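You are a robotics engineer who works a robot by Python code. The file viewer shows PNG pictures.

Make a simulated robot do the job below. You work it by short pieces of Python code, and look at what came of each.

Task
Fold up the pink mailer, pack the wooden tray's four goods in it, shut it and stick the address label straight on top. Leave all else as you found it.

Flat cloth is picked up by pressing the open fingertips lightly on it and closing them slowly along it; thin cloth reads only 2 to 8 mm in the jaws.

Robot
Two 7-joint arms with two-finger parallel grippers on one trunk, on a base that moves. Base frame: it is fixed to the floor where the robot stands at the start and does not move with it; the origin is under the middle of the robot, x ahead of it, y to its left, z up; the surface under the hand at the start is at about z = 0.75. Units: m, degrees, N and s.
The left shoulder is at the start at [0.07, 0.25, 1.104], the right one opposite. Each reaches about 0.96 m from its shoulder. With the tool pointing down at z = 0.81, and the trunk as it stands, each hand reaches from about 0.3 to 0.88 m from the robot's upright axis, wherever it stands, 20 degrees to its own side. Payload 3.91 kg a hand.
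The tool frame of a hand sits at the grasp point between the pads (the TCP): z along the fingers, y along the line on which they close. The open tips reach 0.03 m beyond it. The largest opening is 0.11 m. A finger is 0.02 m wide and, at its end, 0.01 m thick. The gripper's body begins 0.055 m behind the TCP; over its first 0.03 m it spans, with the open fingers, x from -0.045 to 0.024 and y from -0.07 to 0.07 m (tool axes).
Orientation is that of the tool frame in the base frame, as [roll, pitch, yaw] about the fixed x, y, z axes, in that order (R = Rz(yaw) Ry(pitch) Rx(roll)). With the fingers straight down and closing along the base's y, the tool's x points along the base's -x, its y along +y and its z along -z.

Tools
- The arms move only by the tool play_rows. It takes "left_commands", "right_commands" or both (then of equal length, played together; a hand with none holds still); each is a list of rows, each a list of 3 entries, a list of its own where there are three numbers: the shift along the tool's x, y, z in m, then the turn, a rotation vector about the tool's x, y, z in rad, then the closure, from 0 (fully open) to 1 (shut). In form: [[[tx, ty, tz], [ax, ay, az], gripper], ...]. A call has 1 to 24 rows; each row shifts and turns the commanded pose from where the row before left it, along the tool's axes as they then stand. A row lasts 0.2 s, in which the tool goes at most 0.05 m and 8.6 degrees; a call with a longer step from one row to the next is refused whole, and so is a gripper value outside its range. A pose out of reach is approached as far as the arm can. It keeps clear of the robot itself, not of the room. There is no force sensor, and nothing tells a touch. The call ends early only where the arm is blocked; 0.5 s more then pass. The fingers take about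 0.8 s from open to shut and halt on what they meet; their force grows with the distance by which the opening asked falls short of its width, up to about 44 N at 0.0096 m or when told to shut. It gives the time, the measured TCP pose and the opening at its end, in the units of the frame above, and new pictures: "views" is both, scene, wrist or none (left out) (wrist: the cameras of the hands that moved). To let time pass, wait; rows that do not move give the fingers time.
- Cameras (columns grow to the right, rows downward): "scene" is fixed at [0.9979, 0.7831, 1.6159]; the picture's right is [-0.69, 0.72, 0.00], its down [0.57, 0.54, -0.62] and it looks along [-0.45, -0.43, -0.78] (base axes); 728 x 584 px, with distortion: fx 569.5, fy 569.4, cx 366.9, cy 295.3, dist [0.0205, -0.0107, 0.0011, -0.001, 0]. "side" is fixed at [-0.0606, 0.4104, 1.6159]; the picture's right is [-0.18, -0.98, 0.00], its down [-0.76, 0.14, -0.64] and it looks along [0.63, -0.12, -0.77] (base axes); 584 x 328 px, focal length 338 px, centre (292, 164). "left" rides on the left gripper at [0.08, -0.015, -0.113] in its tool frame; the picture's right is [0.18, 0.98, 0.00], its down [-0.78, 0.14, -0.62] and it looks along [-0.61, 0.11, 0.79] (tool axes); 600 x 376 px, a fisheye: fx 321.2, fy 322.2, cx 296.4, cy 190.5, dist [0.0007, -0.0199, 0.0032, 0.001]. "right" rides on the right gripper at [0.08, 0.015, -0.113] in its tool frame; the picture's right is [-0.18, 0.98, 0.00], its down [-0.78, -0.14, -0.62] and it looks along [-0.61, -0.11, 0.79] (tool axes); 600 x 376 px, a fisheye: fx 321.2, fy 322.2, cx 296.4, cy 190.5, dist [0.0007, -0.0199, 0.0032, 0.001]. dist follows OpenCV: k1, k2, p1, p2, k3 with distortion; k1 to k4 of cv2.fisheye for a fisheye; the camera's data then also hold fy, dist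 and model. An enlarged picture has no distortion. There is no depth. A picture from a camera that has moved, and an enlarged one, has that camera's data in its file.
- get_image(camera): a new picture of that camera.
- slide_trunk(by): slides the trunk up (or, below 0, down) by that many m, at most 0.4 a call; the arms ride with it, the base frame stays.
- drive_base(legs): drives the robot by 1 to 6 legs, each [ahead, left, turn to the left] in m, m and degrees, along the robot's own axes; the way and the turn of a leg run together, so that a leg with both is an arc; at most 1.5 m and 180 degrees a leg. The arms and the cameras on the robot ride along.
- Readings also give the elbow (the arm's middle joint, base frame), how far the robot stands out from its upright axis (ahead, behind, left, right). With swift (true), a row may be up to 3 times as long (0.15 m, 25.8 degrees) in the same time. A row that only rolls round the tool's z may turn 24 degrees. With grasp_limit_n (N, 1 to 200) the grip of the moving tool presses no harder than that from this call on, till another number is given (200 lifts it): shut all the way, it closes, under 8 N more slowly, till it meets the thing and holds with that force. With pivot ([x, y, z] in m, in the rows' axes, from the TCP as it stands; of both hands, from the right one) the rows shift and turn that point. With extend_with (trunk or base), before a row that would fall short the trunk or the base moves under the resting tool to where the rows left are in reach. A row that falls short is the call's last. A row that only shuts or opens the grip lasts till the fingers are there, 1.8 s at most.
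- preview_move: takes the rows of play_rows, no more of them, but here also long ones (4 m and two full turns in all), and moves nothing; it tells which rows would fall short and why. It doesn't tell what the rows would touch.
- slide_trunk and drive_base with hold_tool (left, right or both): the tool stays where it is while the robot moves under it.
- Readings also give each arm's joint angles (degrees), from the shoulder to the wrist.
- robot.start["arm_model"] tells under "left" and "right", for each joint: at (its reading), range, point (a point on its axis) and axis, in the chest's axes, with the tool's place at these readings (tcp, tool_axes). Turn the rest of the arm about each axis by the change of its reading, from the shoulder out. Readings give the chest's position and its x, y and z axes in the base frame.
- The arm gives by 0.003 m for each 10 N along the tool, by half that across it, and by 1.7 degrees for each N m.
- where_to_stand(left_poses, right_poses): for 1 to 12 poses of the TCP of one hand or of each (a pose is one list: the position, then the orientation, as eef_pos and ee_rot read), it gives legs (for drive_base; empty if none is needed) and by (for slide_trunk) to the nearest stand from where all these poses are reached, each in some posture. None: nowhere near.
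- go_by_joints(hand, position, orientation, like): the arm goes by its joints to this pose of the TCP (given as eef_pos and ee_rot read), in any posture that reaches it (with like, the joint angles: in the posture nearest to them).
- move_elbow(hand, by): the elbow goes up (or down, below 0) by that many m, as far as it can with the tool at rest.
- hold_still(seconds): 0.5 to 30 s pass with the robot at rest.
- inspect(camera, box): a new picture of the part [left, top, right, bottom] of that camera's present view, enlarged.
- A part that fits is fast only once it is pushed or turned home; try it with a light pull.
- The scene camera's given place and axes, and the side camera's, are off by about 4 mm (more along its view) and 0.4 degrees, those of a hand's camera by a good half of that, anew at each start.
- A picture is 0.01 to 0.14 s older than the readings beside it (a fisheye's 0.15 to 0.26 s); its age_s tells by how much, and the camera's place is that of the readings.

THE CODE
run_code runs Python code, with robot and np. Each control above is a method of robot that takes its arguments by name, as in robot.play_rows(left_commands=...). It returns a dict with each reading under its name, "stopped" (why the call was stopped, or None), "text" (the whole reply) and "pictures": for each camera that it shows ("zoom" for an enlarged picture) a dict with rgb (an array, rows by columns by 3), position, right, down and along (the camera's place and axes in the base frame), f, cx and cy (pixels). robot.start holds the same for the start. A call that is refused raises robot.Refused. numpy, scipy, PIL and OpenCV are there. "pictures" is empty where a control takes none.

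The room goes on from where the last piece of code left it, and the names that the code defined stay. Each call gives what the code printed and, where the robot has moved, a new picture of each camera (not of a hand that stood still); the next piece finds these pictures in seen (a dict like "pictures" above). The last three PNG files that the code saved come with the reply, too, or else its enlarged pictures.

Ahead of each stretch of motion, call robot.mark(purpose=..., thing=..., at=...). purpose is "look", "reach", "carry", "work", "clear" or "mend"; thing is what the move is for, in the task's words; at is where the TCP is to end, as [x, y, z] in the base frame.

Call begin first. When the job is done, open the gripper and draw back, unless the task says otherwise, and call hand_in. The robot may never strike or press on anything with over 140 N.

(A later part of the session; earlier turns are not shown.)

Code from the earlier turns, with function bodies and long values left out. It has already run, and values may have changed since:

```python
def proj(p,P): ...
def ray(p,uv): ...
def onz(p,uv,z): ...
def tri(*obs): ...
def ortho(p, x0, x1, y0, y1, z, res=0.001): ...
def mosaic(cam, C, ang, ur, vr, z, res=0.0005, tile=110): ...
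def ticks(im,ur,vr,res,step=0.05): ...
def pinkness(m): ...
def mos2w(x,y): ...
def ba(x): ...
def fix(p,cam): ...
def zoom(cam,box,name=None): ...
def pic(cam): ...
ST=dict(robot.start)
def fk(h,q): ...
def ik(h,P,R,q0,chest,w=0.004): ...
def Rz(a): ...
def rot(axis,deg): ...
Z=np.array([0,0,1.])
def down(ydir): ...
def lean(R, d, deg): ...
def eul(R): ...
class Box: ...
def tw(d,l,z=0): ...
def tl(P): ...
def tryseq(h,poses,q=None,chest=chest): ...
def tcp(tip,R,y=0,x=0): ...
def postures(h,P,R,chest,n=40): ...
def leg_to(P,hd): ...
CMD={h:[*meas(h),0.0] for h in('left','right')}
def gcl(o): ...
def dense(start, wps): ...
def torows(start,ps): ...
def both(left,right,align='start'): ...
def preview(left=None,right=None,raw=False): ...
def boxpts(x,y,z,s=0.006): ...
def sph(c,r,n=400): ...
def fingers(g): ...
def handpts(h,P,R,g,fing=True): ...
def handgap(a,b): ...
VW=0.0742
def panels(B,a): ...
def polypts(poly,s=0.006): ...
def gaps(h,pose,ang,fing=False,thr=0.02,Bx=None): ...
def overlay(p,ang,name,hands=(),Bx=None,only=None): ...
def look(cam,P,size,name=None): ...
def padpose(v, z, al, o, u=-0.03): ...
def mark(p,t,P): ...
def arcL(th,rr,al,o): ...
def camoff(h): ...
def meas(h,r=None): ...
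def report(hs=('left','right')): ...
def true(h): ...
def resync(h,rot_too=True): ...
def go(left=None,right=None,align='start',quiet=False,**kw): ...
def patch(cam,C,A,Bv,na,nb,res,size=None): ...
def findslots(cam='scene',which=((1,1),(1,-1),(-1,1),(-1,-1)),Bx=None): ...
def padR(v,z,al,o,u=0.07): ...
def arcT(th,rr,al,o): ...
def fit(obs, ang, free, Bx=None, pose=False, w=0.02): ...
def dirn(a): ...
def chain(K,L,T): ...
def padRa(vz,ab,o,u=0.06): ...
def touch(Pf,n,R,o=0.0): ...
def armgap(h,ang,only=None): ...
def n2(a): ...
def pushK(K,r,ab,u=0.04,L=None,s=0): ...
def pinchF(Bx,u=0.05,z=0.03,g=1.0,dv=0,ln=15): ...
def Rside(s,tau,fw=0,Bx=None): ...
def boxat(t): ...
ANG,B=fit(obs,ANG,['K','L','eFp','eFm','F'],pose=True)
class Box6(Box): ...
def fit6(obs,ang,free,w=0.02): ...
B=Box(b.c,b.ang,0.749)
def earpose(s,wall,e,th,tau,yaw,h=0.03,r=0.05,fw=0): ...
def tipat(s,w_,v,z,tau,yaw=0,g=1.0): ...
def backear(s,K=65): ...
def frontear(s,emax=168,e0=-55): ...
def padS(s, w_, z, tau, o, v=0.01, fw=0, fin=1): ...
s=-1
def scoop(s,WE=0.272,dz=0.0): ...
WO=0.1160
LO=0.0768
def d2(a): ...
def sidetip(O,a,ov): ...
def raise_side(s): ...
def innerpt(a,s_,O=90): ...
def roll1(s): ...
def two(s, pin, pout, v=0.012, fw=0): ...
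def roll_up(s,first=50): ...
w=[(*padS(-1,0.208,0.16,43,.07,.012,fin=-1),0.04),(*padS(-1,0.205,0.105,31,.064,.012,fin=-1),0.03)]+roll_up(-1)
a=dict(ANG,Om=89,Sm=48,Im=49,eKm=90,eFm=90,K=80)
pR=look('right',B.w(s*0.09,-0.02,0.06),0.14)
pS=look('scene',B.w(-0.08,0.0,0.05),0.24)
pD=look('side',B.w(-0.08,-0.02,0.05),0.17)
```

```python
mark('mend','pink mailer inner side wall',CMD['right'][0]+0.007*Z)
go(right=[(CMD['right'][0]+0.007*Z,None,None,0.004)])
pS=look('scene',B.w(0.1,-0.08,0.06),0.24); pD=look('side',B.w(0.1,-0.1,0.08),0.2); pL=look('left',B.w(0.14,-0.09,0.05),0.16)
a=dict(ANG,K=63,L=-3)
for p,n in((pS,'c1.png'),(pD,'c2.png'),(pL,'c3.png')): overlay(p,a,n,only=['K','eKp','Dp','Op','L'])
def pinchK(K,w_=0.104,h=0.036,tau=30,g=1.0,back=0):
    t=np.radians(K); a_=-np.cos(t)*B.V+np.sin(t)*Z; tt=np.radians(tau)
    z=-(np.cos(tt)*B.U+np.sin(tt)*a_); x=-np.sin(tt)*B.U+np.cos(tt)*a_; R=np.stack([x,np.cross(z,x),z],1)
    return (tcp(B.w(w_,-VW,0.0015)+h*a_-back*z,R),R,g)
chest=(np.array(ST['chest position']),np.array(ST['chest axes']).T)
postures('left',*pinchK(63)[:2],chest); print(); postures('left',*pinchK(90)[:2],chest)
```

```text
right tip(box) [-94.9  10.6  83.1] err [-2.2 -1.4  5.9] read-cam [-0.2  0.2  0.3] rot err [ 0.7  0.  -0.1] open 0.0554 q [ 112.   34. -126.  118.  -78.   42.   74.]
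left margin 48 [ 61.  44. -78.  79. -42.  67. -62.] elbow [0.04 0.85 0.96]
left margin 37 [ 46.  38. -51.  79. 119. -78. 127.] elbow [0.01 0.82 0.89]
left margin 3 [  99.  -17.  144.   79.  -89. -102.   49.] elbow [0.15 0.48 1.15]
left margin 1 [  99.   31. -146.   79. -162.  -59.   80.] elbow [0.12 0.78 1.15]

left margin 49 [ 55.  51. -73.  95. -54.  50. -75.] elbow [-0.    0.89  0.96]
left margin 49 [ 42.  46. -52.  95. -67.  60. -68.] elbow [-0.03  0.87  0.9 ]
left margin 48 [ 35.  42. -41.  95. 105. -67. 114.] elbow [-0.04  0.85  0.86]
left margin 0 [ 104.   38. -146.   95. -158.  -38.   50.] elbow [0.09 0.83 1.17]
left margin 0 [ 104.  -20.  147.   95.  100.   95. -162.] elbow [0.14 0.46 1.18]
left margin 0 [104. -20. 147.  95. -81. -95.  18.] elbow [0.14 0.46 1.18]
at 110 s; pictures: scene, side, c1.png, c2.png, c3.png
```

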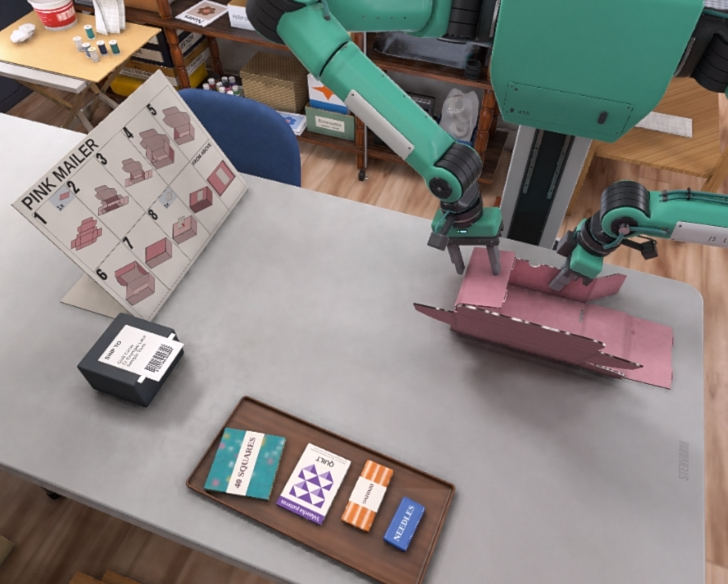

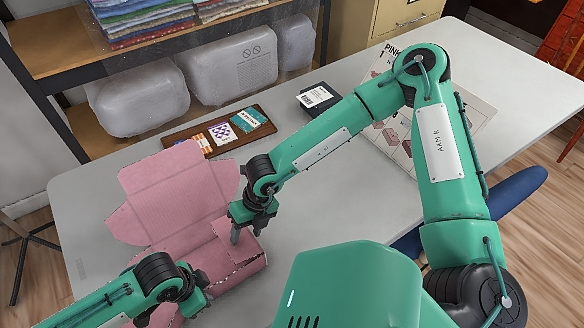

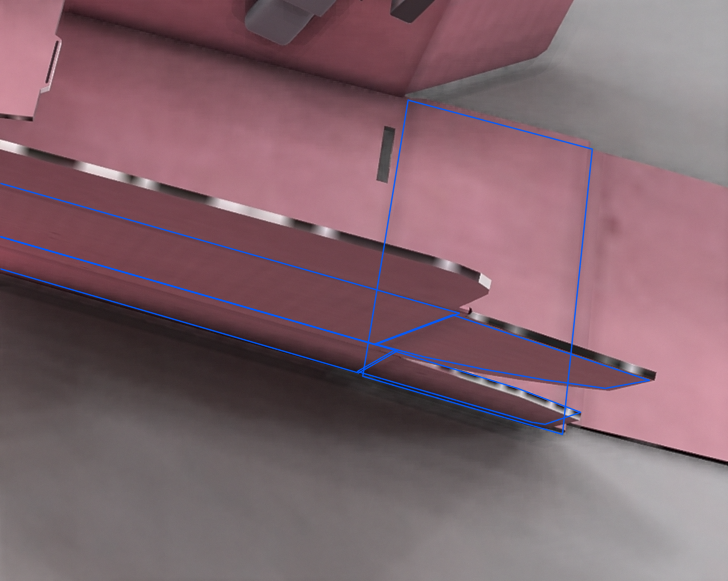

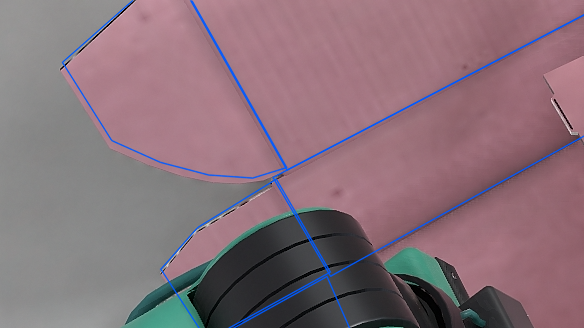

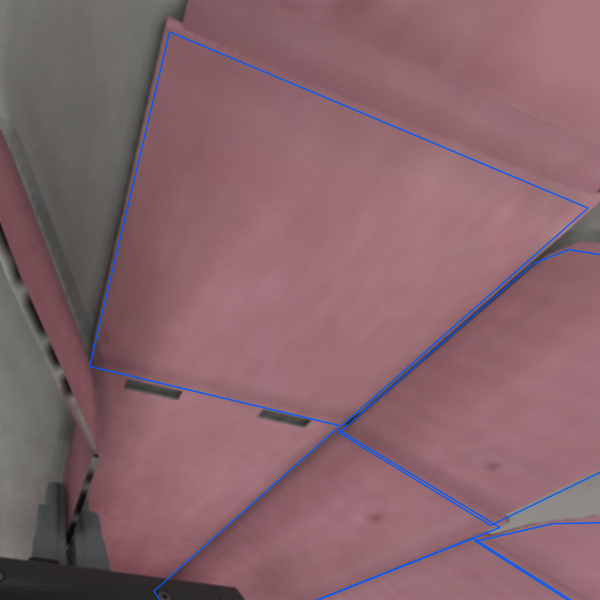

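```python
ANG.update(K=63,L=-3)
Pl=CMD['left'][0]; Rm=Rside(1,50)
wl=[(Pl,None,gcl(0.03)),(Pl+0.035*Z+0.005*B.U,None,gcl(0.035),0.035),(Pl+0.085*Z+0.03*B.U,rot(Z,12)@CMD['left'][1],gcl(0.035),0.04),
    (tcp(B.w(0.17,0.01,0.13),Rm),Rm,gcl(0.03)),(*pinchK(63,g=gcl(0.03),back=0.11),0.04),(*pinchK(63,g=gcl(0.03),back=0.03),0.03),(*pinchK(63,g=gcl(0.03),back=0.0),0.012)]
d=dense(CMD['left'],wl); a=dict(ANG,Om=90,Sm=35,Im=40)
print(len(d),[gaps('left',p,a,True,0.009) for p in d]); print(min(handgap(p,CMD['right']) for p in d))
print(gaps('left',pinchK(63),a,False,0.03), round(handpts('left',*pinchK(63))[:,2].min()-0.749,3))
preview(left=wl+[pinchK(87)])
```

```text
35 [{}, {}, {}, {}, {}, {}, {}, {}, {}, {}, {}, {}, {}, {}, {}, {}, {}, {}, {}, {}, {}, {}, {}, {}, {}, {}, {}, {}, {}, {}, {}, {}, {}, {'Dp': 7}, {'eKp': 6, 'Dp': 2}]
0.08793622645934109
{'eKp': 6, 'Dp': 2} 0.021
left 38 rows: every row is in reach
at 110 s; pictures: scene, side
```

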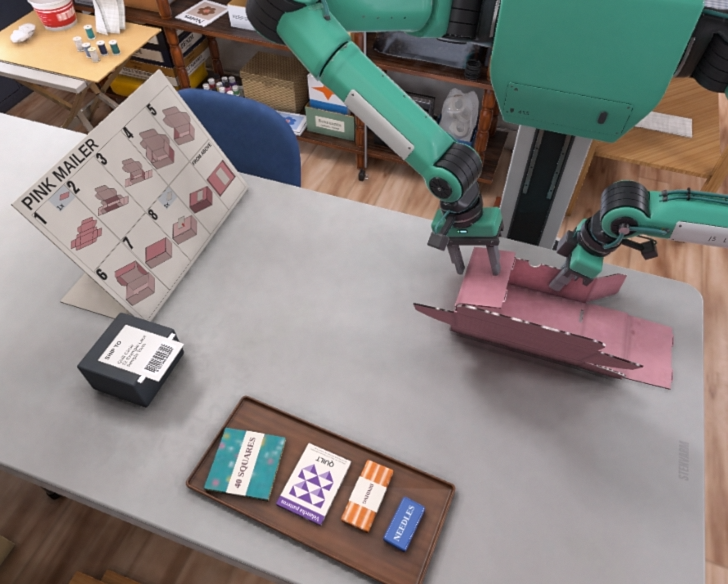

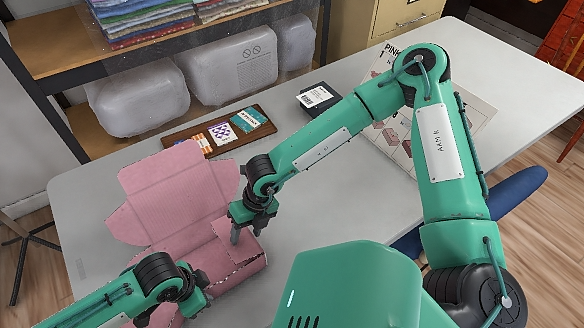

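```python
_pk=pinchK
def pinchK(K,g=1.0,back=0): return _pk(K,0.105,0.036,26,g,back)
print(gaps('left',pinchK(63),a,False,0.03))
wl=wl[:4]+[(*pinchK(63,g=gcl(0.03),back=0.10),0.04)]
mark('reach','pink mailer back wall',pinchK(63)[0])
go(left=wl); report(['right'])
pL=look('left',B.w(0.15,-0.09,0.04),0.12); overlay(pL,ANG,'c3.png',only=['K','eKp','Dp','Op','L'])
pS=look('scene',B.w(0.05,-0.03,0.06),0.36); overlay(pS,dict(a,F=86),'c1.png',('left',))
```

```text
{'eKp': 6, 'Dp': 9}
left tip(box) [ 195.4 -107.8   75. ] err [0.5 2.7 2.4] read-cam [-1.2  0.   0. ] rot err [ 0.1 -0.2 -0.4] open 0.0302 q [ 66.  51. -81.  76. 147. -74. 112.]
right tip(box) [-93.3  11.9  79.7] err [-0.3 -0.1  2.6] read-cam [ 0.7  0.7 -0.7] rot err [ 0.2 -0.  -0. ] open 0.0557 q [ 112.   33. -126.  118.  -79.   42.   75.]
at 118 s; pictures: scene, left, side, c3.png, c1.png
```

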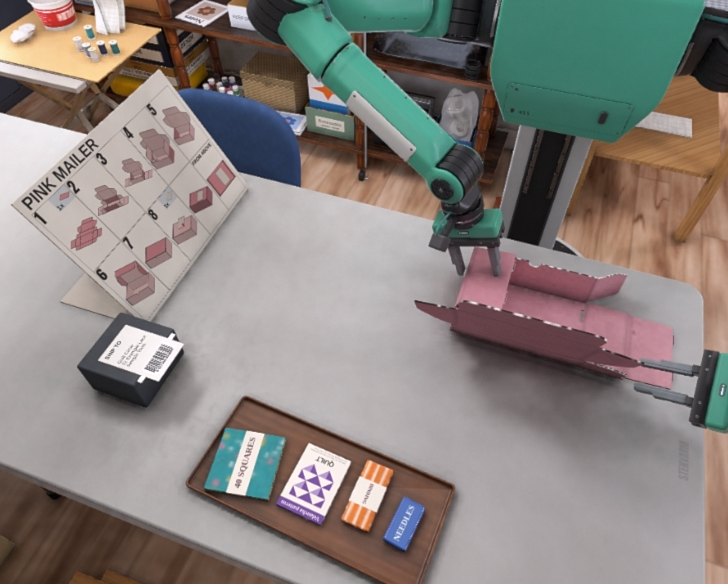

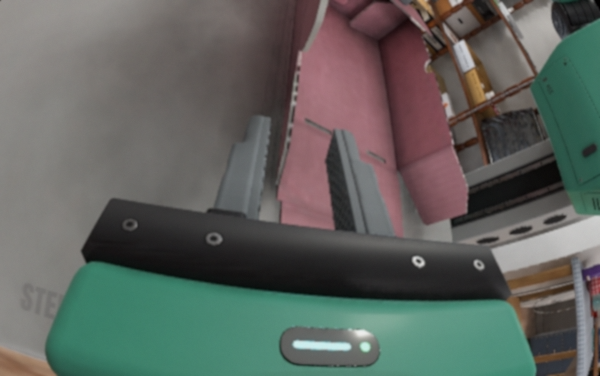

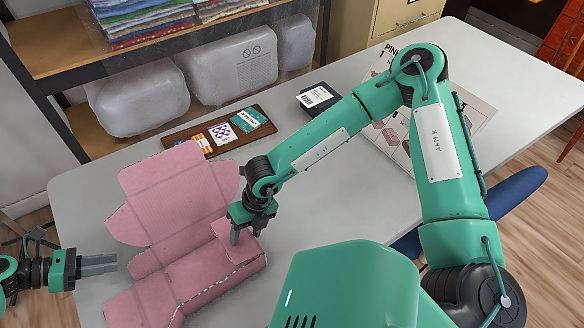

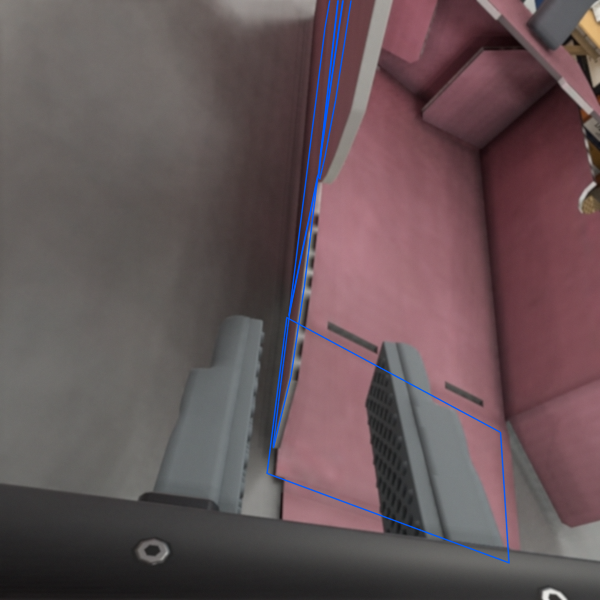

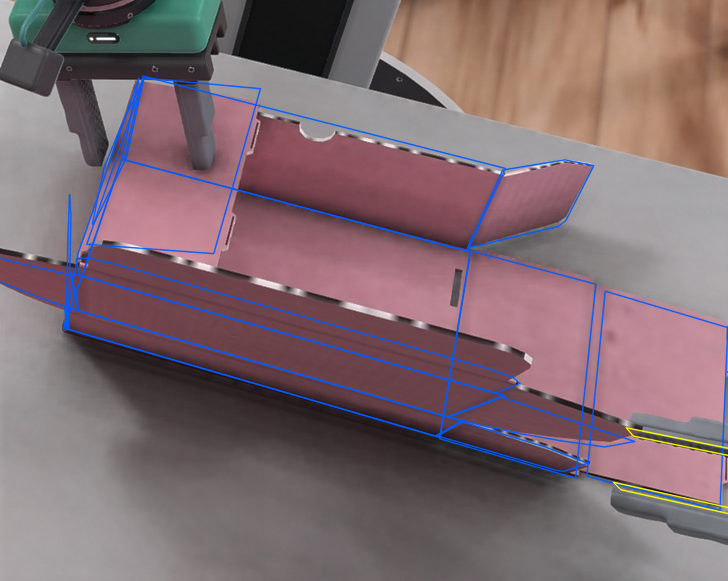

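```python
pL=look('left',B.w(-0.1,0.0,0.04),0.17,'c1.png')
a=dict(ANG,F=88,Om=90,Sm=35,Im=43,eKm=110,eFm=90); overlay(pL,a,'c2.png',only=['K','eKm','eFm','Om','Im','F','base'])
```

```text
at 118 s; pictures: c1.png, c2.png
```

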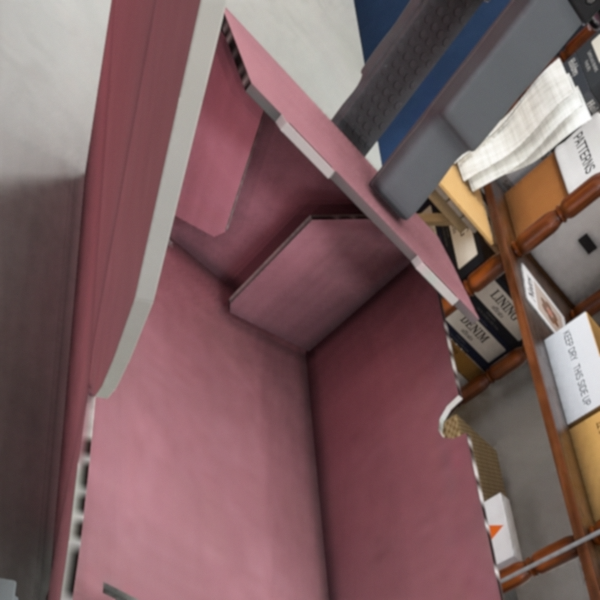

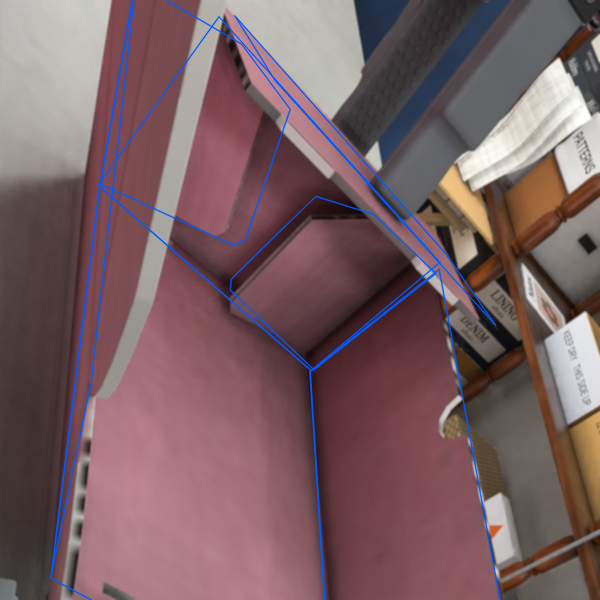

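```python
resync('left',False)
B=Box(B.w(0.001,0.0008),B.ang,0.749)
mark('reach','pink mailer back wall',pinchK(63.5)[0])
go(left=[(*pinchK(63.5,g=gcl(0.03),back=0.03),0.025),(*pinchK(63.5,g=gcl(0.028)),0.012),(*pinchK(63.5),0.02)],grasp_limit_n=30)
mark('work','pink mailer back wall',pinchK(87)[0])
wr=[(*two(-1,innerpt(166,.045),(0.1205,.064),0.014,3),0.01),(*two(-1,innerpt(152,.045),(0.1205,.062),0.016,7),0.01),(*two(-1,innerpt(144,.045),(0.1205,.062),0.016,10),0.01)]
wl=[(*pinchK(63.5),0.02,8,3)]+[(*pinchK(K),0.02,4) for K in(70,78,84,88)]
print(gaps('right',wr[-1],dict(ANG,K=88,L=0,Om=90,Sm=27,Im=27),False,0.03))
go(left=wl,right=wr)
a=dict(ANG,K=88,F=88,Om=90,Sm=27,Im=27,eKm=90,eFm=90)
pL=look('left',B.w(-0.1,0.0,0.04),0.17); overlay(pL,a,'c2.png',only=['K','eKm','eFm','Om','Im','F','base'])
pR=look('right',B.w(-0.1,-0.04,0.06),0.14); overlay(pR,a,'c3.png',only=['Om','Im','K'])
pD=look('side',B.w(-0.05,-0.02,0.05),0.22); overlay(pD,a,'c1.png')
```

```text
left tip(box) [103.8 -90.2  34.5] err [-1.2  0.   0.8] read-cam [-0.6  0.3 -0.1] rot err [-0.1 -0.3 -0.2] open 0.0024 q [ 63.  46. -82.  81. 144. -63. 114.]
{}
left tip(box) [103.8 -76.   37.7] err [-1.3 -0.7  0.3] read-cam [-0.7 -0.2  0.2] rot err [-0.3 -0.3 -0.2] open 0.0024 q [ 60.  52. -79.  94. 136. -48.  99.]
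right tip(box) [-100.1   15.3   85.7] err [-1.  -0.7 -0.9] read-cam [0.1 0.6 0.8] rot err [-0.1 -0.1  0.1] open 0.0651 q [  99.   52. -123.  126.  -94.   16.   73.]
at 124 s; pictures: scene, right, left, side, c2.png, c3.png, c1.png
```

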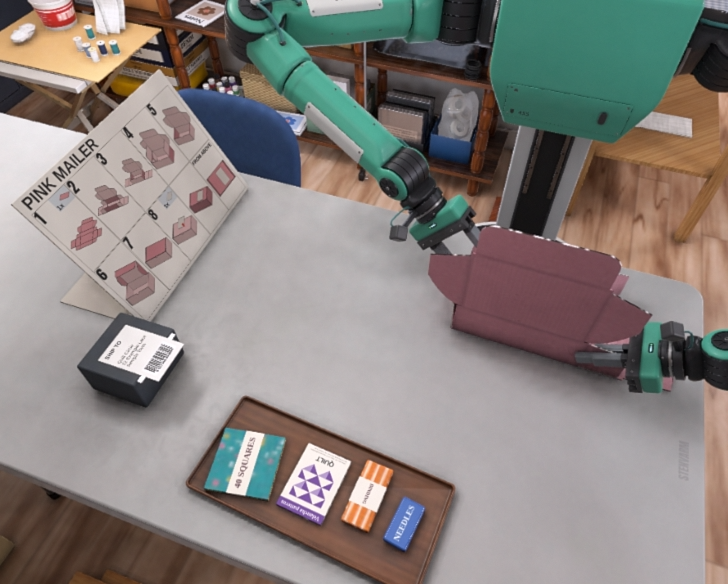

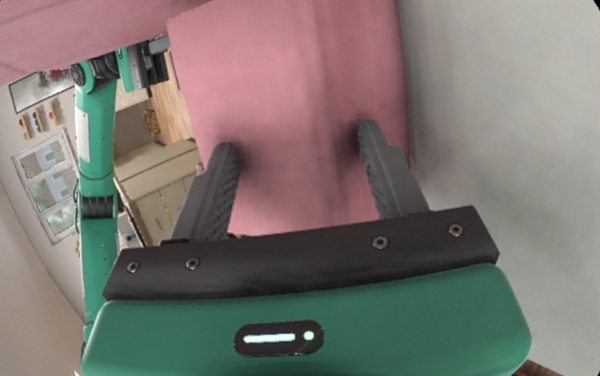

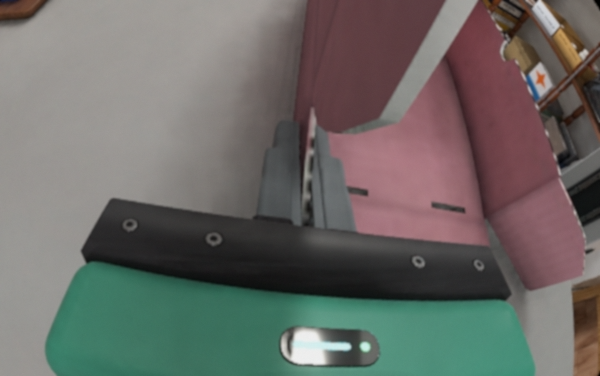

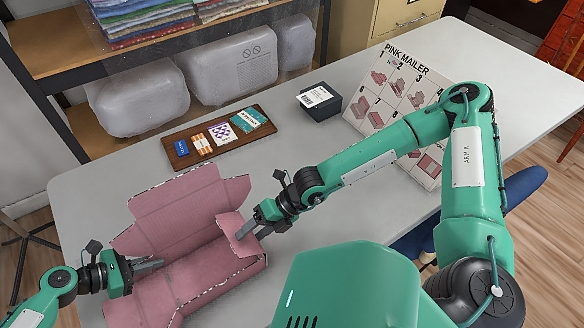

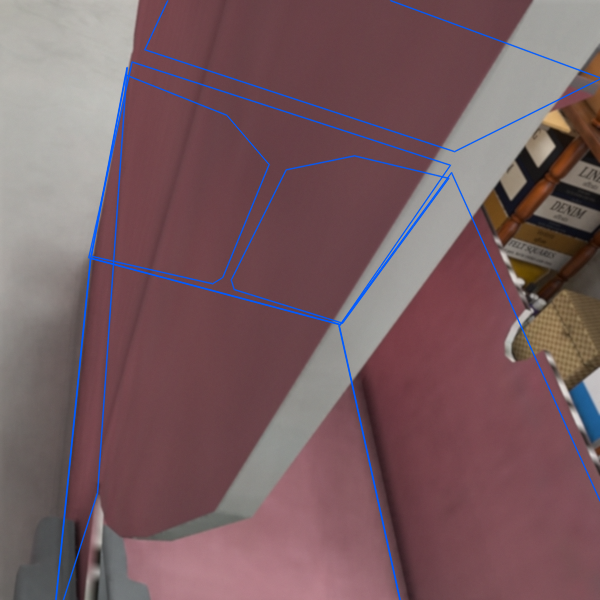

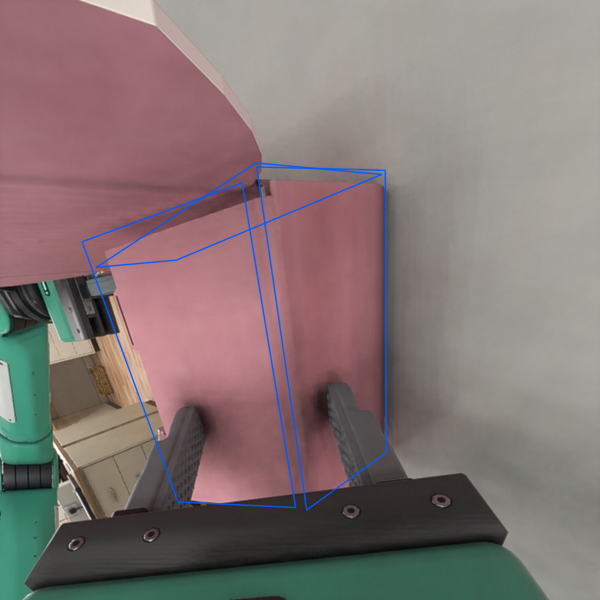

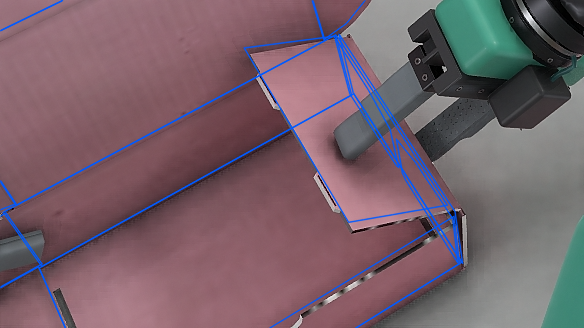

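```python
ANG.update(K=88,F=87,L=-2)
def roll2(s,seq,v=0.018,fw=10,wo=0.1190): return [(*two(s,innerpt(a_,r_),(wo,z),v,fw),0.01) for a_,r_,z in seq]
w=roll2(-1,[(158,.045,.062),(172,.045,.062),(186,.045,.061),(200,.046,.057)])
print([gaps('right',p,dict(ANG,Om=90,Sm=45,Im=45),False,0.015) for p in w])
mark('work','pink mailer inner side wall',w[-1][0])
go(right=w); report(['left'])
a=dict(ANG,Om=90,Sm=55,Im=55,eKm=90,eFm=90)
pR=look('right',B.w(-0.09,-0.02,0.06),0.14); overlay(pR,a,'c3.png',only=['Om','Im','K'])
pD=look('side',B.w(-0.08,0.0,0.05),0.17); overlay(pD,a,'c1.png',only=['Om','Im','K','F'])
```

```text
[{}, {}, {}, {}]
right tip(box) [-93.4  17.4  62.9] err [-0.2 -0.8  0.7] read-cam [-0.4 -0.3 -0.1] rot err [-0.  -0.3  0.2] open 0.0524 q [ 108.   30. -123.  123. -102.   51.   97.]
left tip(box) [103.9 -75.7  37.6] err [-1.3 -0.4  0.4] read-cam [-1.  -0.5  0.3] rot err [-0.3 -0.6 -0.2] open 0.0024 q [ 60.  52. -80.  94. 136. -48.  99.]
at 126 s; pictures: scene, right, side, c3.png, c1.png
```

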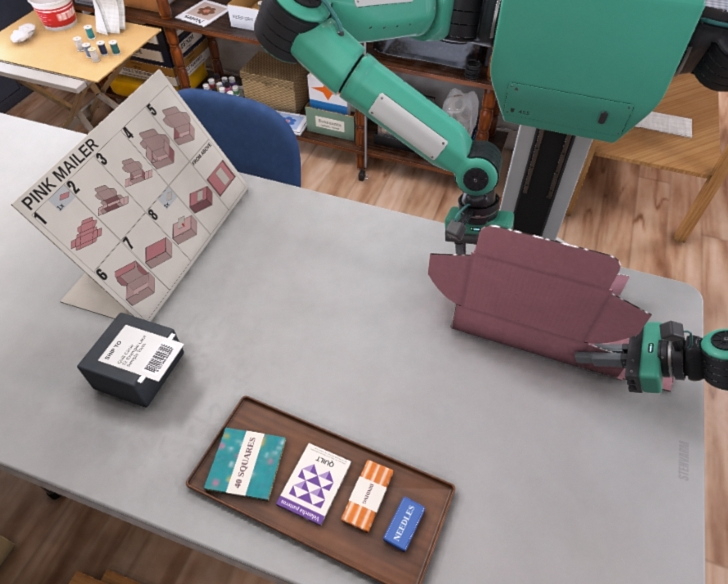

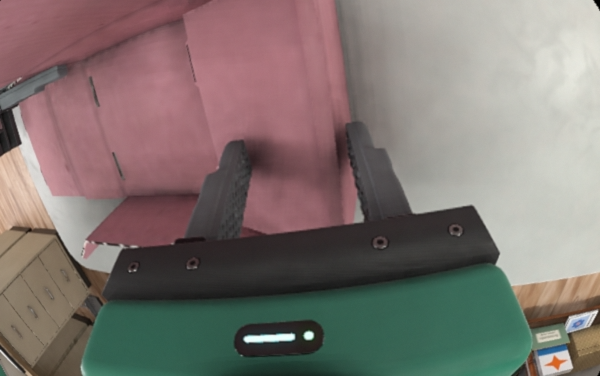

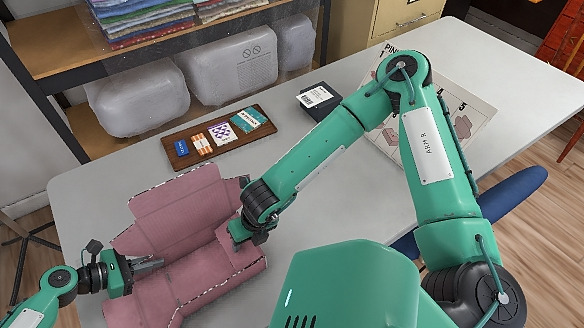

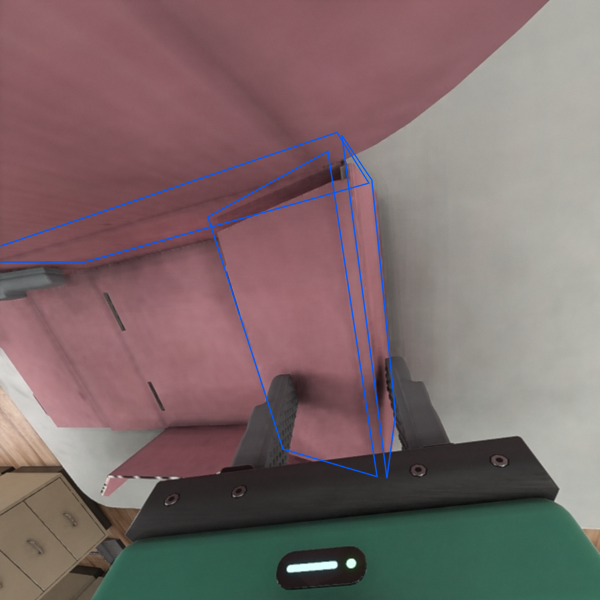

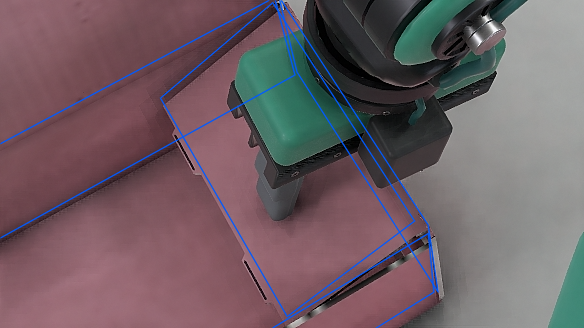

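```python
def roll3(s,v=0.018,fw=10,wo=0.1195):
    w=roll2(s,[(215,.047,.051),(230,.048,.044)],v,fw,wo)
    w+=[(*padS(s,wo,z,t,o,v,fw),0.008,8,2) for z,t,o in[(.037,88,.029),(.032,90,.020),(.030,90,.013)]]
    return w
w=roll3(-1)
print([gaps('right',p,dict(ANG,Om=90,Sm=90,Im=90),False,0.015) for p in w])
r=go(right=w); print(r['text'][:300]); report(['left'])
a=dict(ANG,Om=90,Sm=90,Im=90,eKm=90,eFm=90)
pR=look('right',B.w(-0.11,-0.03,0.04),0.1); overlay(pR,a,'c3.png',only=['Om','Im','K'])
pD=look('side',B.w(-0.1,0.0,0.04),0.15); overlay(pD,a,'c1.png',only=['Om','Im','K','F'])
```

```text
[{}, {}, {}, {}, {}]
right tip(box) [-107.1   17.1   37.6] err [ 5.2 -1.   7.6] read-cam [-0.2  0.6 -0.7] rot err [ 1.4 -0.2  0.5] open 0.0196 q [ 108.   24. -126.  121. -102.   57.   99.]
time: 127.4
left_eef_pos: [0.3517, 0.698, 0.8003]
left_ee_rot: [174.8, -63.9, -62.3]
left_opening: 0.0024
left_joint angles: [59.2, 51.6, -79.4, 93.5, 136.1, -48.3, 98.9]
left_elbow: [-0.0612, 0.9533, 0.9733]
right_eef_pos: [0.3538, 0.44, 0.8155]
right_ee_rot: [-178.5, -9.8, 22.6]
right_opening: 0.0
left tip(box) [103.6 -75.4  38.1] err [-1.5 -0.1  0.7] read-cam [-0.4 -0.6 -0. ] rot err [-0.3 -0.1 -0.2] open 0.0024 q [ 59.  52. -79.  94. 136. -48.  99.]
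at 128 s; pictures: scene, right, side, c3.png, c1.png
```

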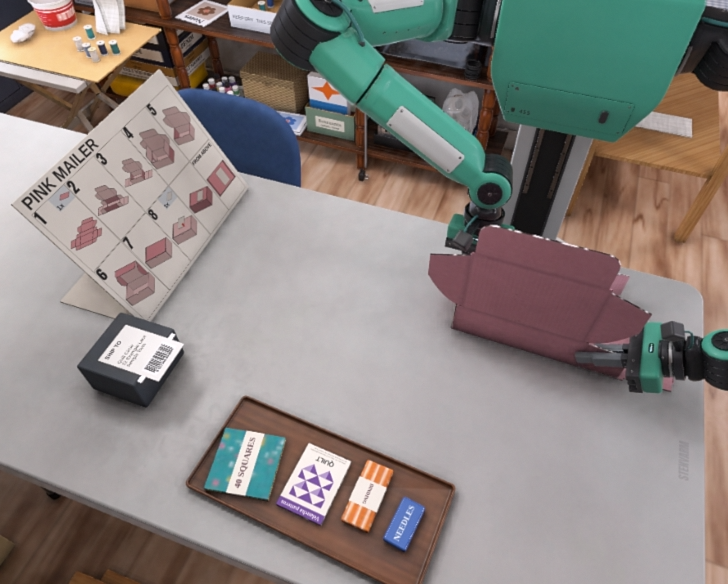

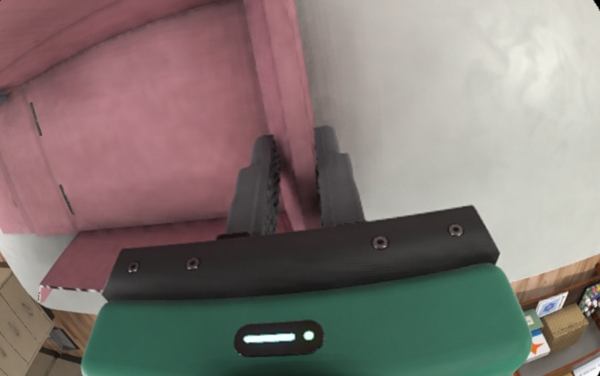

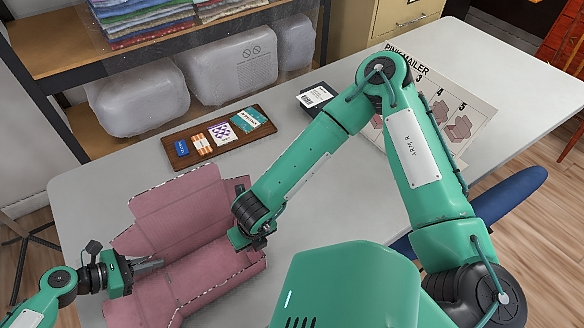

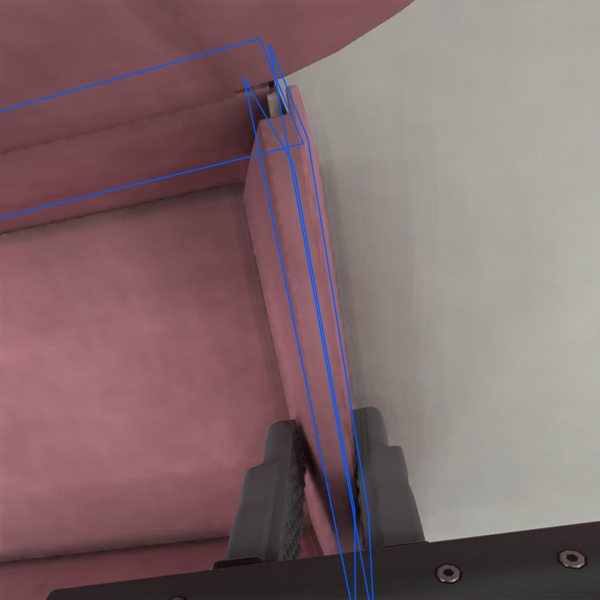

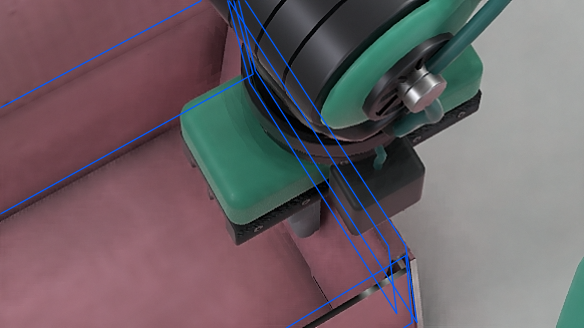

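```python
mark('work','pink mailer inner side wall',padS(-1,0.119,0.043,90,.009,.018,10)[0])
w=[(*padS(-1,0.1185,0.040,90,.021,.018,10),0.006),(*padS(-1,0.119,0.042,90,.016,.018,10),0.006,8,2),(*padS(-1,0.119,0.043,90,.010,.018,10),0.006,8,3),(*padS(-1,0.119,0.043,90,.010,.018,10),0.006,8,1)]
r=go(right=w); print([k for k in r.keys()]); report(['left'])
pR=look('right',B.w(-0.11,-0.03,0.04),0.1); overlay(pR,a,'c3.png',only=['Om','Im','K'])
pD=look('side',B.w(-0.1,0.0,0.04),0.15,'c1.png')
```

```text
right tip(box) [-112.6   17.    41.7] err [ 1.1 -1.1 -1.2] read-cam [0.3 0.2 0.3] rot err [ 0.6 -0.3  0.2] open 0.0146 q [ 108.   25. -126.  122. -102.   58.   98.]
['stopped', 'text', 'time', 'left_eef_pos', 'left_ee_rot', 'left_opening', 'left_joint angles', 'left_elbow', 'right_eef_pos', 'right_ee_rot', 'right_opening', 'right_joint angles', 'right_elbow', "right joints allow a turn about the tool's z of", 'trunk travel left (down, up)', 'robot x, y, heading', 'stands out', 'chest position', 'chest axes', 'pictures']
left tip(box) [102.8 -74.4  38.2] err [-2.1  0.9  0.5] read-cam [-0.1 -0.3  0.2] rot err [-0.4  0.6 -0.3] open 0.0024 q [ 59.  52. -79.  94. 137. -48.  98.]
at 129 s; pictures: scene, right, side, c3.png, c1.png
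```

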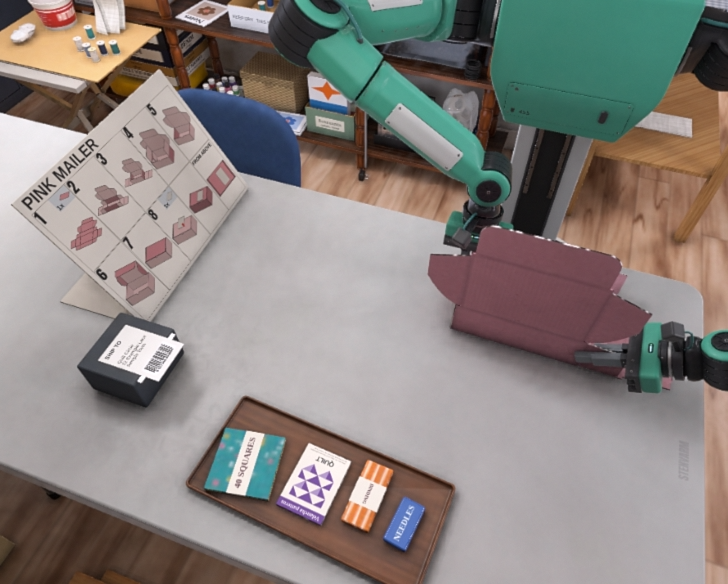

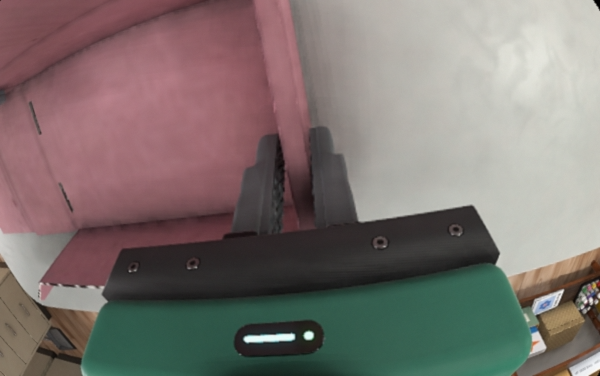

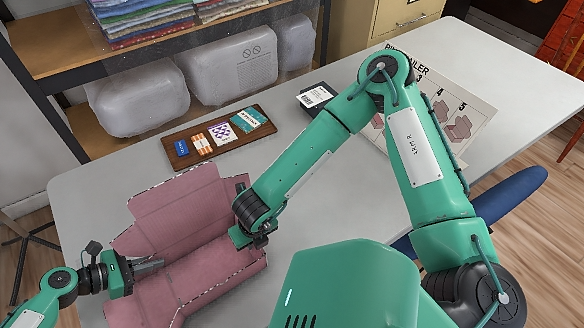

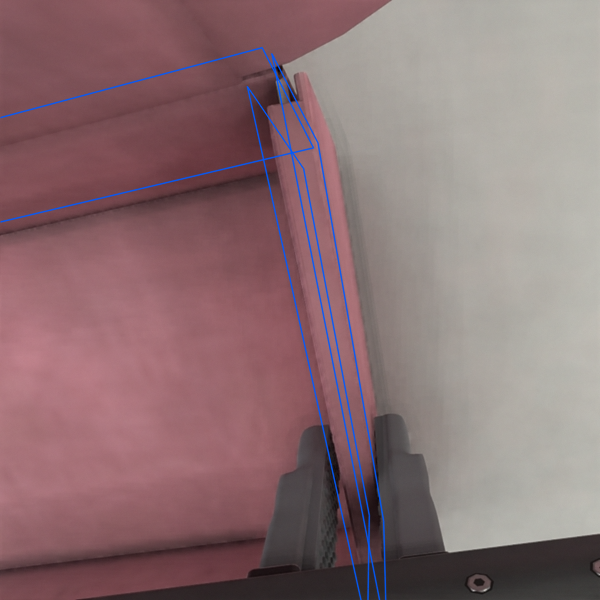

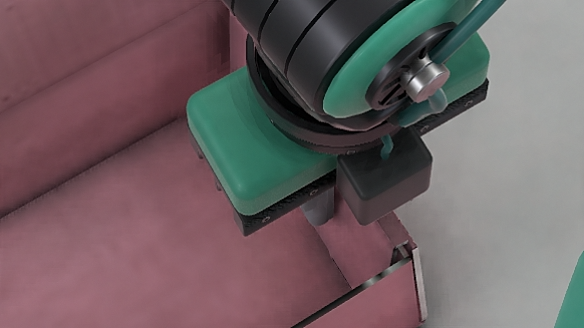

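```python
mark('work','pink mailer inner side wall',padS(-1,0.119,0.014,90,.009,.018,10)[0])
w=[(*padS(-1,0.1205,0.043,90,.026,.018,10),0.006,8,2),(*padS(-1,0.1205,0.026,90,.034,.014,10),0.009),(*padS(-1,0.120,0.011,90,.037,.012,10),0.008),
   (*padS(-1,0.1195,0.012,90,.024,.012,10),0.006,8,2),(*padS(-1,0.119,0.0135,90,.014,.012,10),0.006,8,2),(*padS(-1,0.118,0.0145,90,.007,.012,10),0.006,8,2),(*padS(-1,0.118,0.0145,90,.007,.012,10),0.006,8,2)]
print([gaps('right',p,dict(ANG,Om=90,Sm=90,Im=90),False,0.012) for p in w])
r=go(right=w); report(['left'])
pR=look('right',B.w(-0.11,-0.03,0.04),0.1,'c3.png')
pD=look('side',B.w(-0.1,0.0,0.04),0.15,'c1.png')
```

```text
[{}, {}, {'Im': 12, 'Dm': 12}, {}, {'Dm': 12}, {}, {}]
right tip(box) [-115.    11.9   14.3] err [-0.5 -0.3 -0.2] read-cam [ 0.6 -0.5 -0.5] rot err [-0.  -0.3 -0.3] open 0.0088 q [ 106.   24. -128.  119. -104.   57.   98.]
left tip(box) [104.6 -75.8  37.9] err [-0.4 -0.5  0.3] read-cam [-0.2  0.4 -0.4] rot err [-0.2  0.2 -0.2] open 0.0024 q [ 59.  52. -79.  94. 136. -48.  99.]
at 132 s; pictures: scene, right, side, c3.png, c1.png
```

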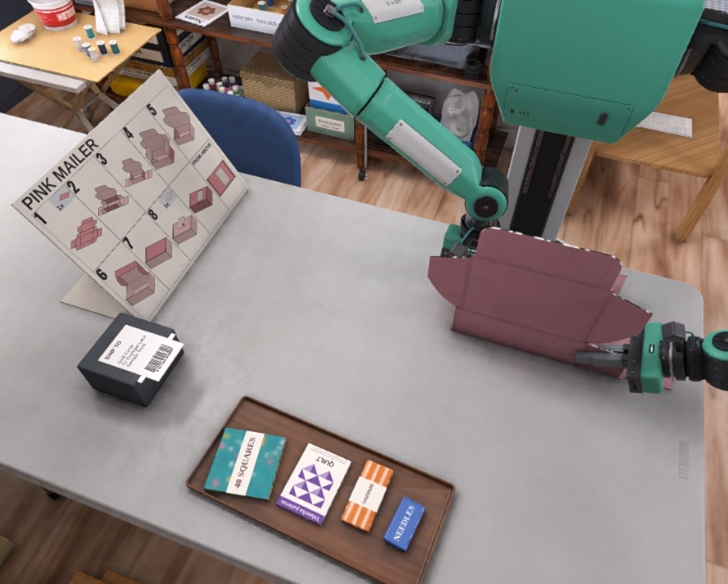

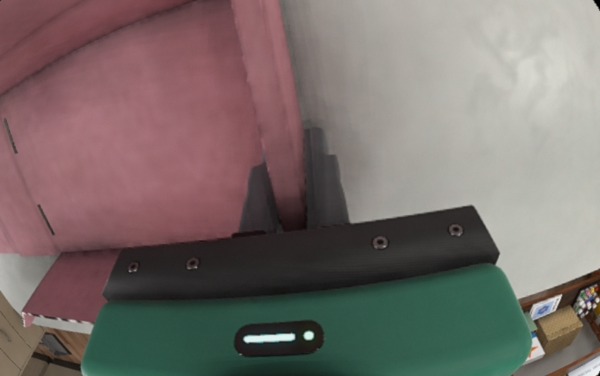

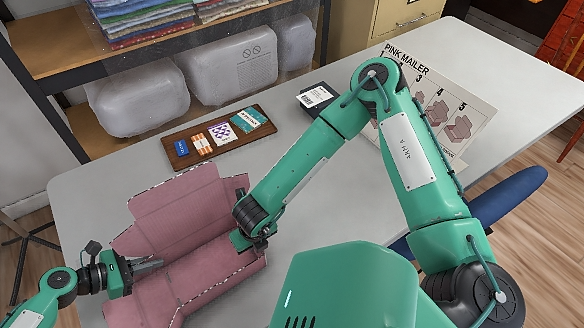

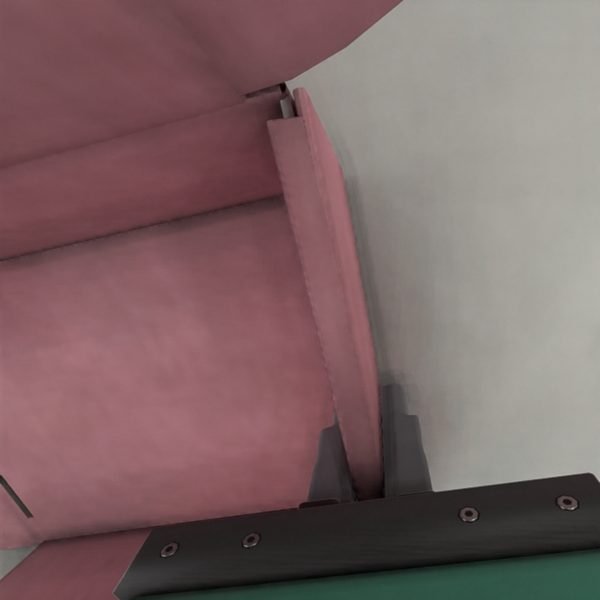

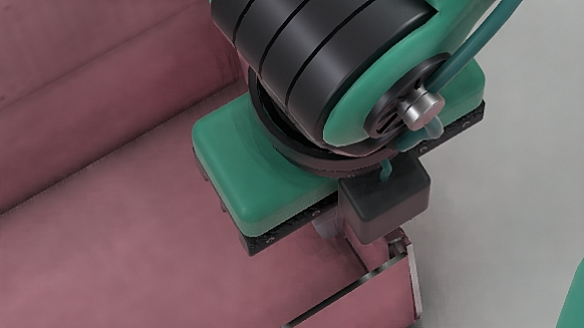

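```python
w=[(*padS(-1,0.116,0.0145,90,.003,.012,10),0.006,8,2),(*padS(-1,0.116,0.0095,90,.003,.012,10),0.0025),(*padS(-1,0.116,0.0095,90,.003,.012,10),0.006,8,2)]
r=go(right=w); print(r['text'])
P=CMD['right'][0]
r=go(right=[(P+0.003*Z,None,gcl(0.022),0.006,8,2),(P+0.006*Z,None,gcl(0.04),0.006,8,2)])
pR=look('right',B.w(-0.11,-0.03,0.04),0.1,'c3.png')
pD=look('side',B.w(-0.1,0.0,0.04),0.15,'c1.png')
```

```text
right tip(box) [-114.2   12.1   13.3] err [0.3 0.1 3.8] read-cam [-1.   0.2  0.1] rot err [ 0.  -0.2 -0.3] open 0.0088 q [ 104.   24. -127.  119. -105.   57.   98.]
time: 133.6
left_eef_pos: [0.3506, 0.6986, 0.7996]
left_ee_rot: [175.4, -63.9, -62.7]
left_opening: 0.0024
left_joint angles: [58.9, 51.8, -79.2, 93.5, 136.2, -48.1, 98.6]
left_elbow: [-0.0591, 0.9515, 0.9754]
right_eef_pos: [0.3616, 0.4355, 0.792]
right_ee_rot: [179.9, -9.9, 23.5]
right_opening: 0.0088
right_joint angles: [104.4, 24.0, -127.4, 119.2, -105.3, 57.2, 98.5]
right_elbow: [0.4412, 0.1375, 1.1847]
right joints allow a turn about the tool's z of: [80.0, -270.0]
trunk travel left (down, up): [-0.539, 0.401]
robot x, y, heading: [-0.1151, 0.3271, 23.7]
stands out: [0.634, 0.29, 0.631, 0.478]
chest position: [-0.1113, 0.3294, 1.1042]
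chest axes: [[0.9166, 0.3999, -0.003], [-0.3999, 0.9166, -0.0007], [0.0025, 0.0018, 1.0]]
right tip(box) [-114.3   11.5   16.2] err [ 0.2 -0.7  0.7] read-cam [-0.3  0.3 -0.1] rot err [-0.1 -0.4 -0. ] open 0.04 q [ 105.   24. -127.  119. -105.   58.   98.]
at 135 s; pictures: scene, right, side, c3.png, c1.png
```

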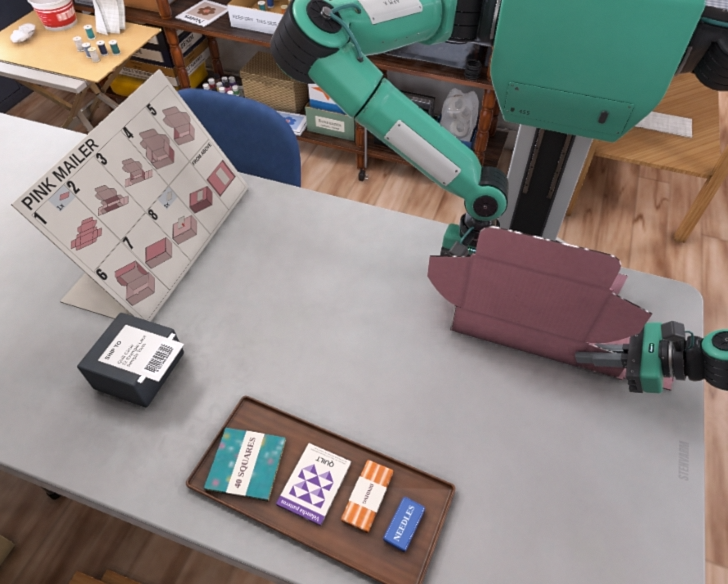

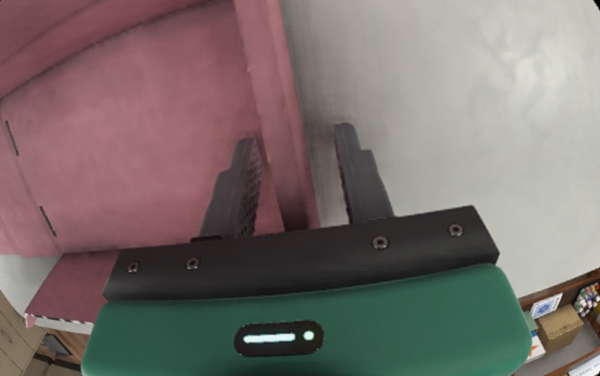

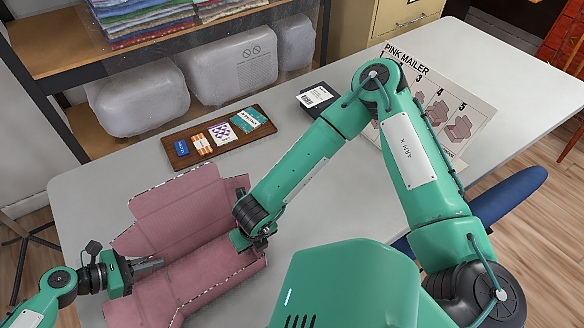

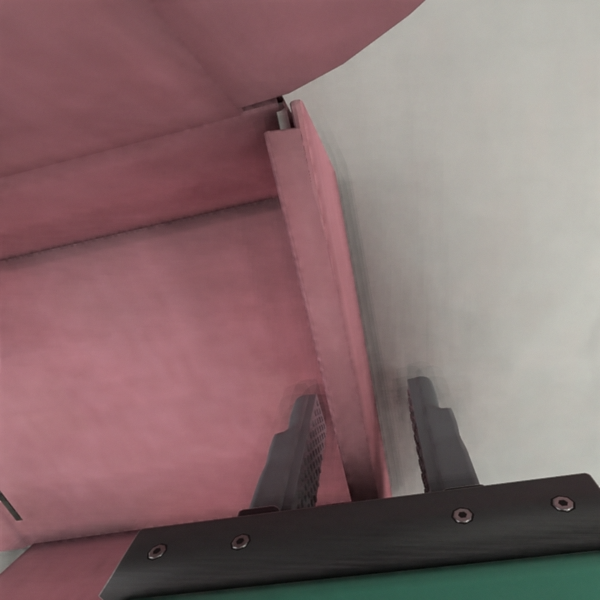

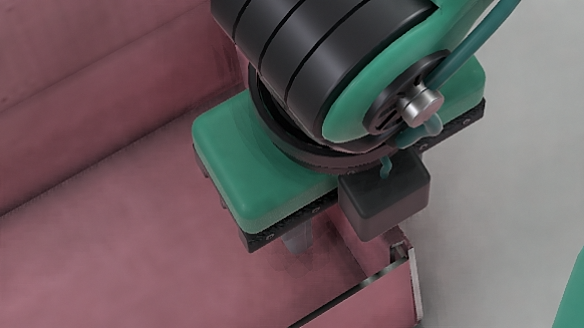

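```python
ANG.update(Om=90,Sm=90,Im=90,eKm=90,eFm=90)
pD=look('side',B.w(0.02,0.0,0.05),0.3); overlay(pD,ANG,'c1.png')
pS=look('scene',B.w(0.03,-0.03,0.08),0.36); overlay(pS,ANG,'c2.png')
pL=look('left',B.w(0.12,0.03,0.02),0.14); overlay(pL,ANG,'c3.png',only=['F','eFp','Op','base'])
```

```text
at 135 s; pictures: c1.png, c2.png, c3.png
```

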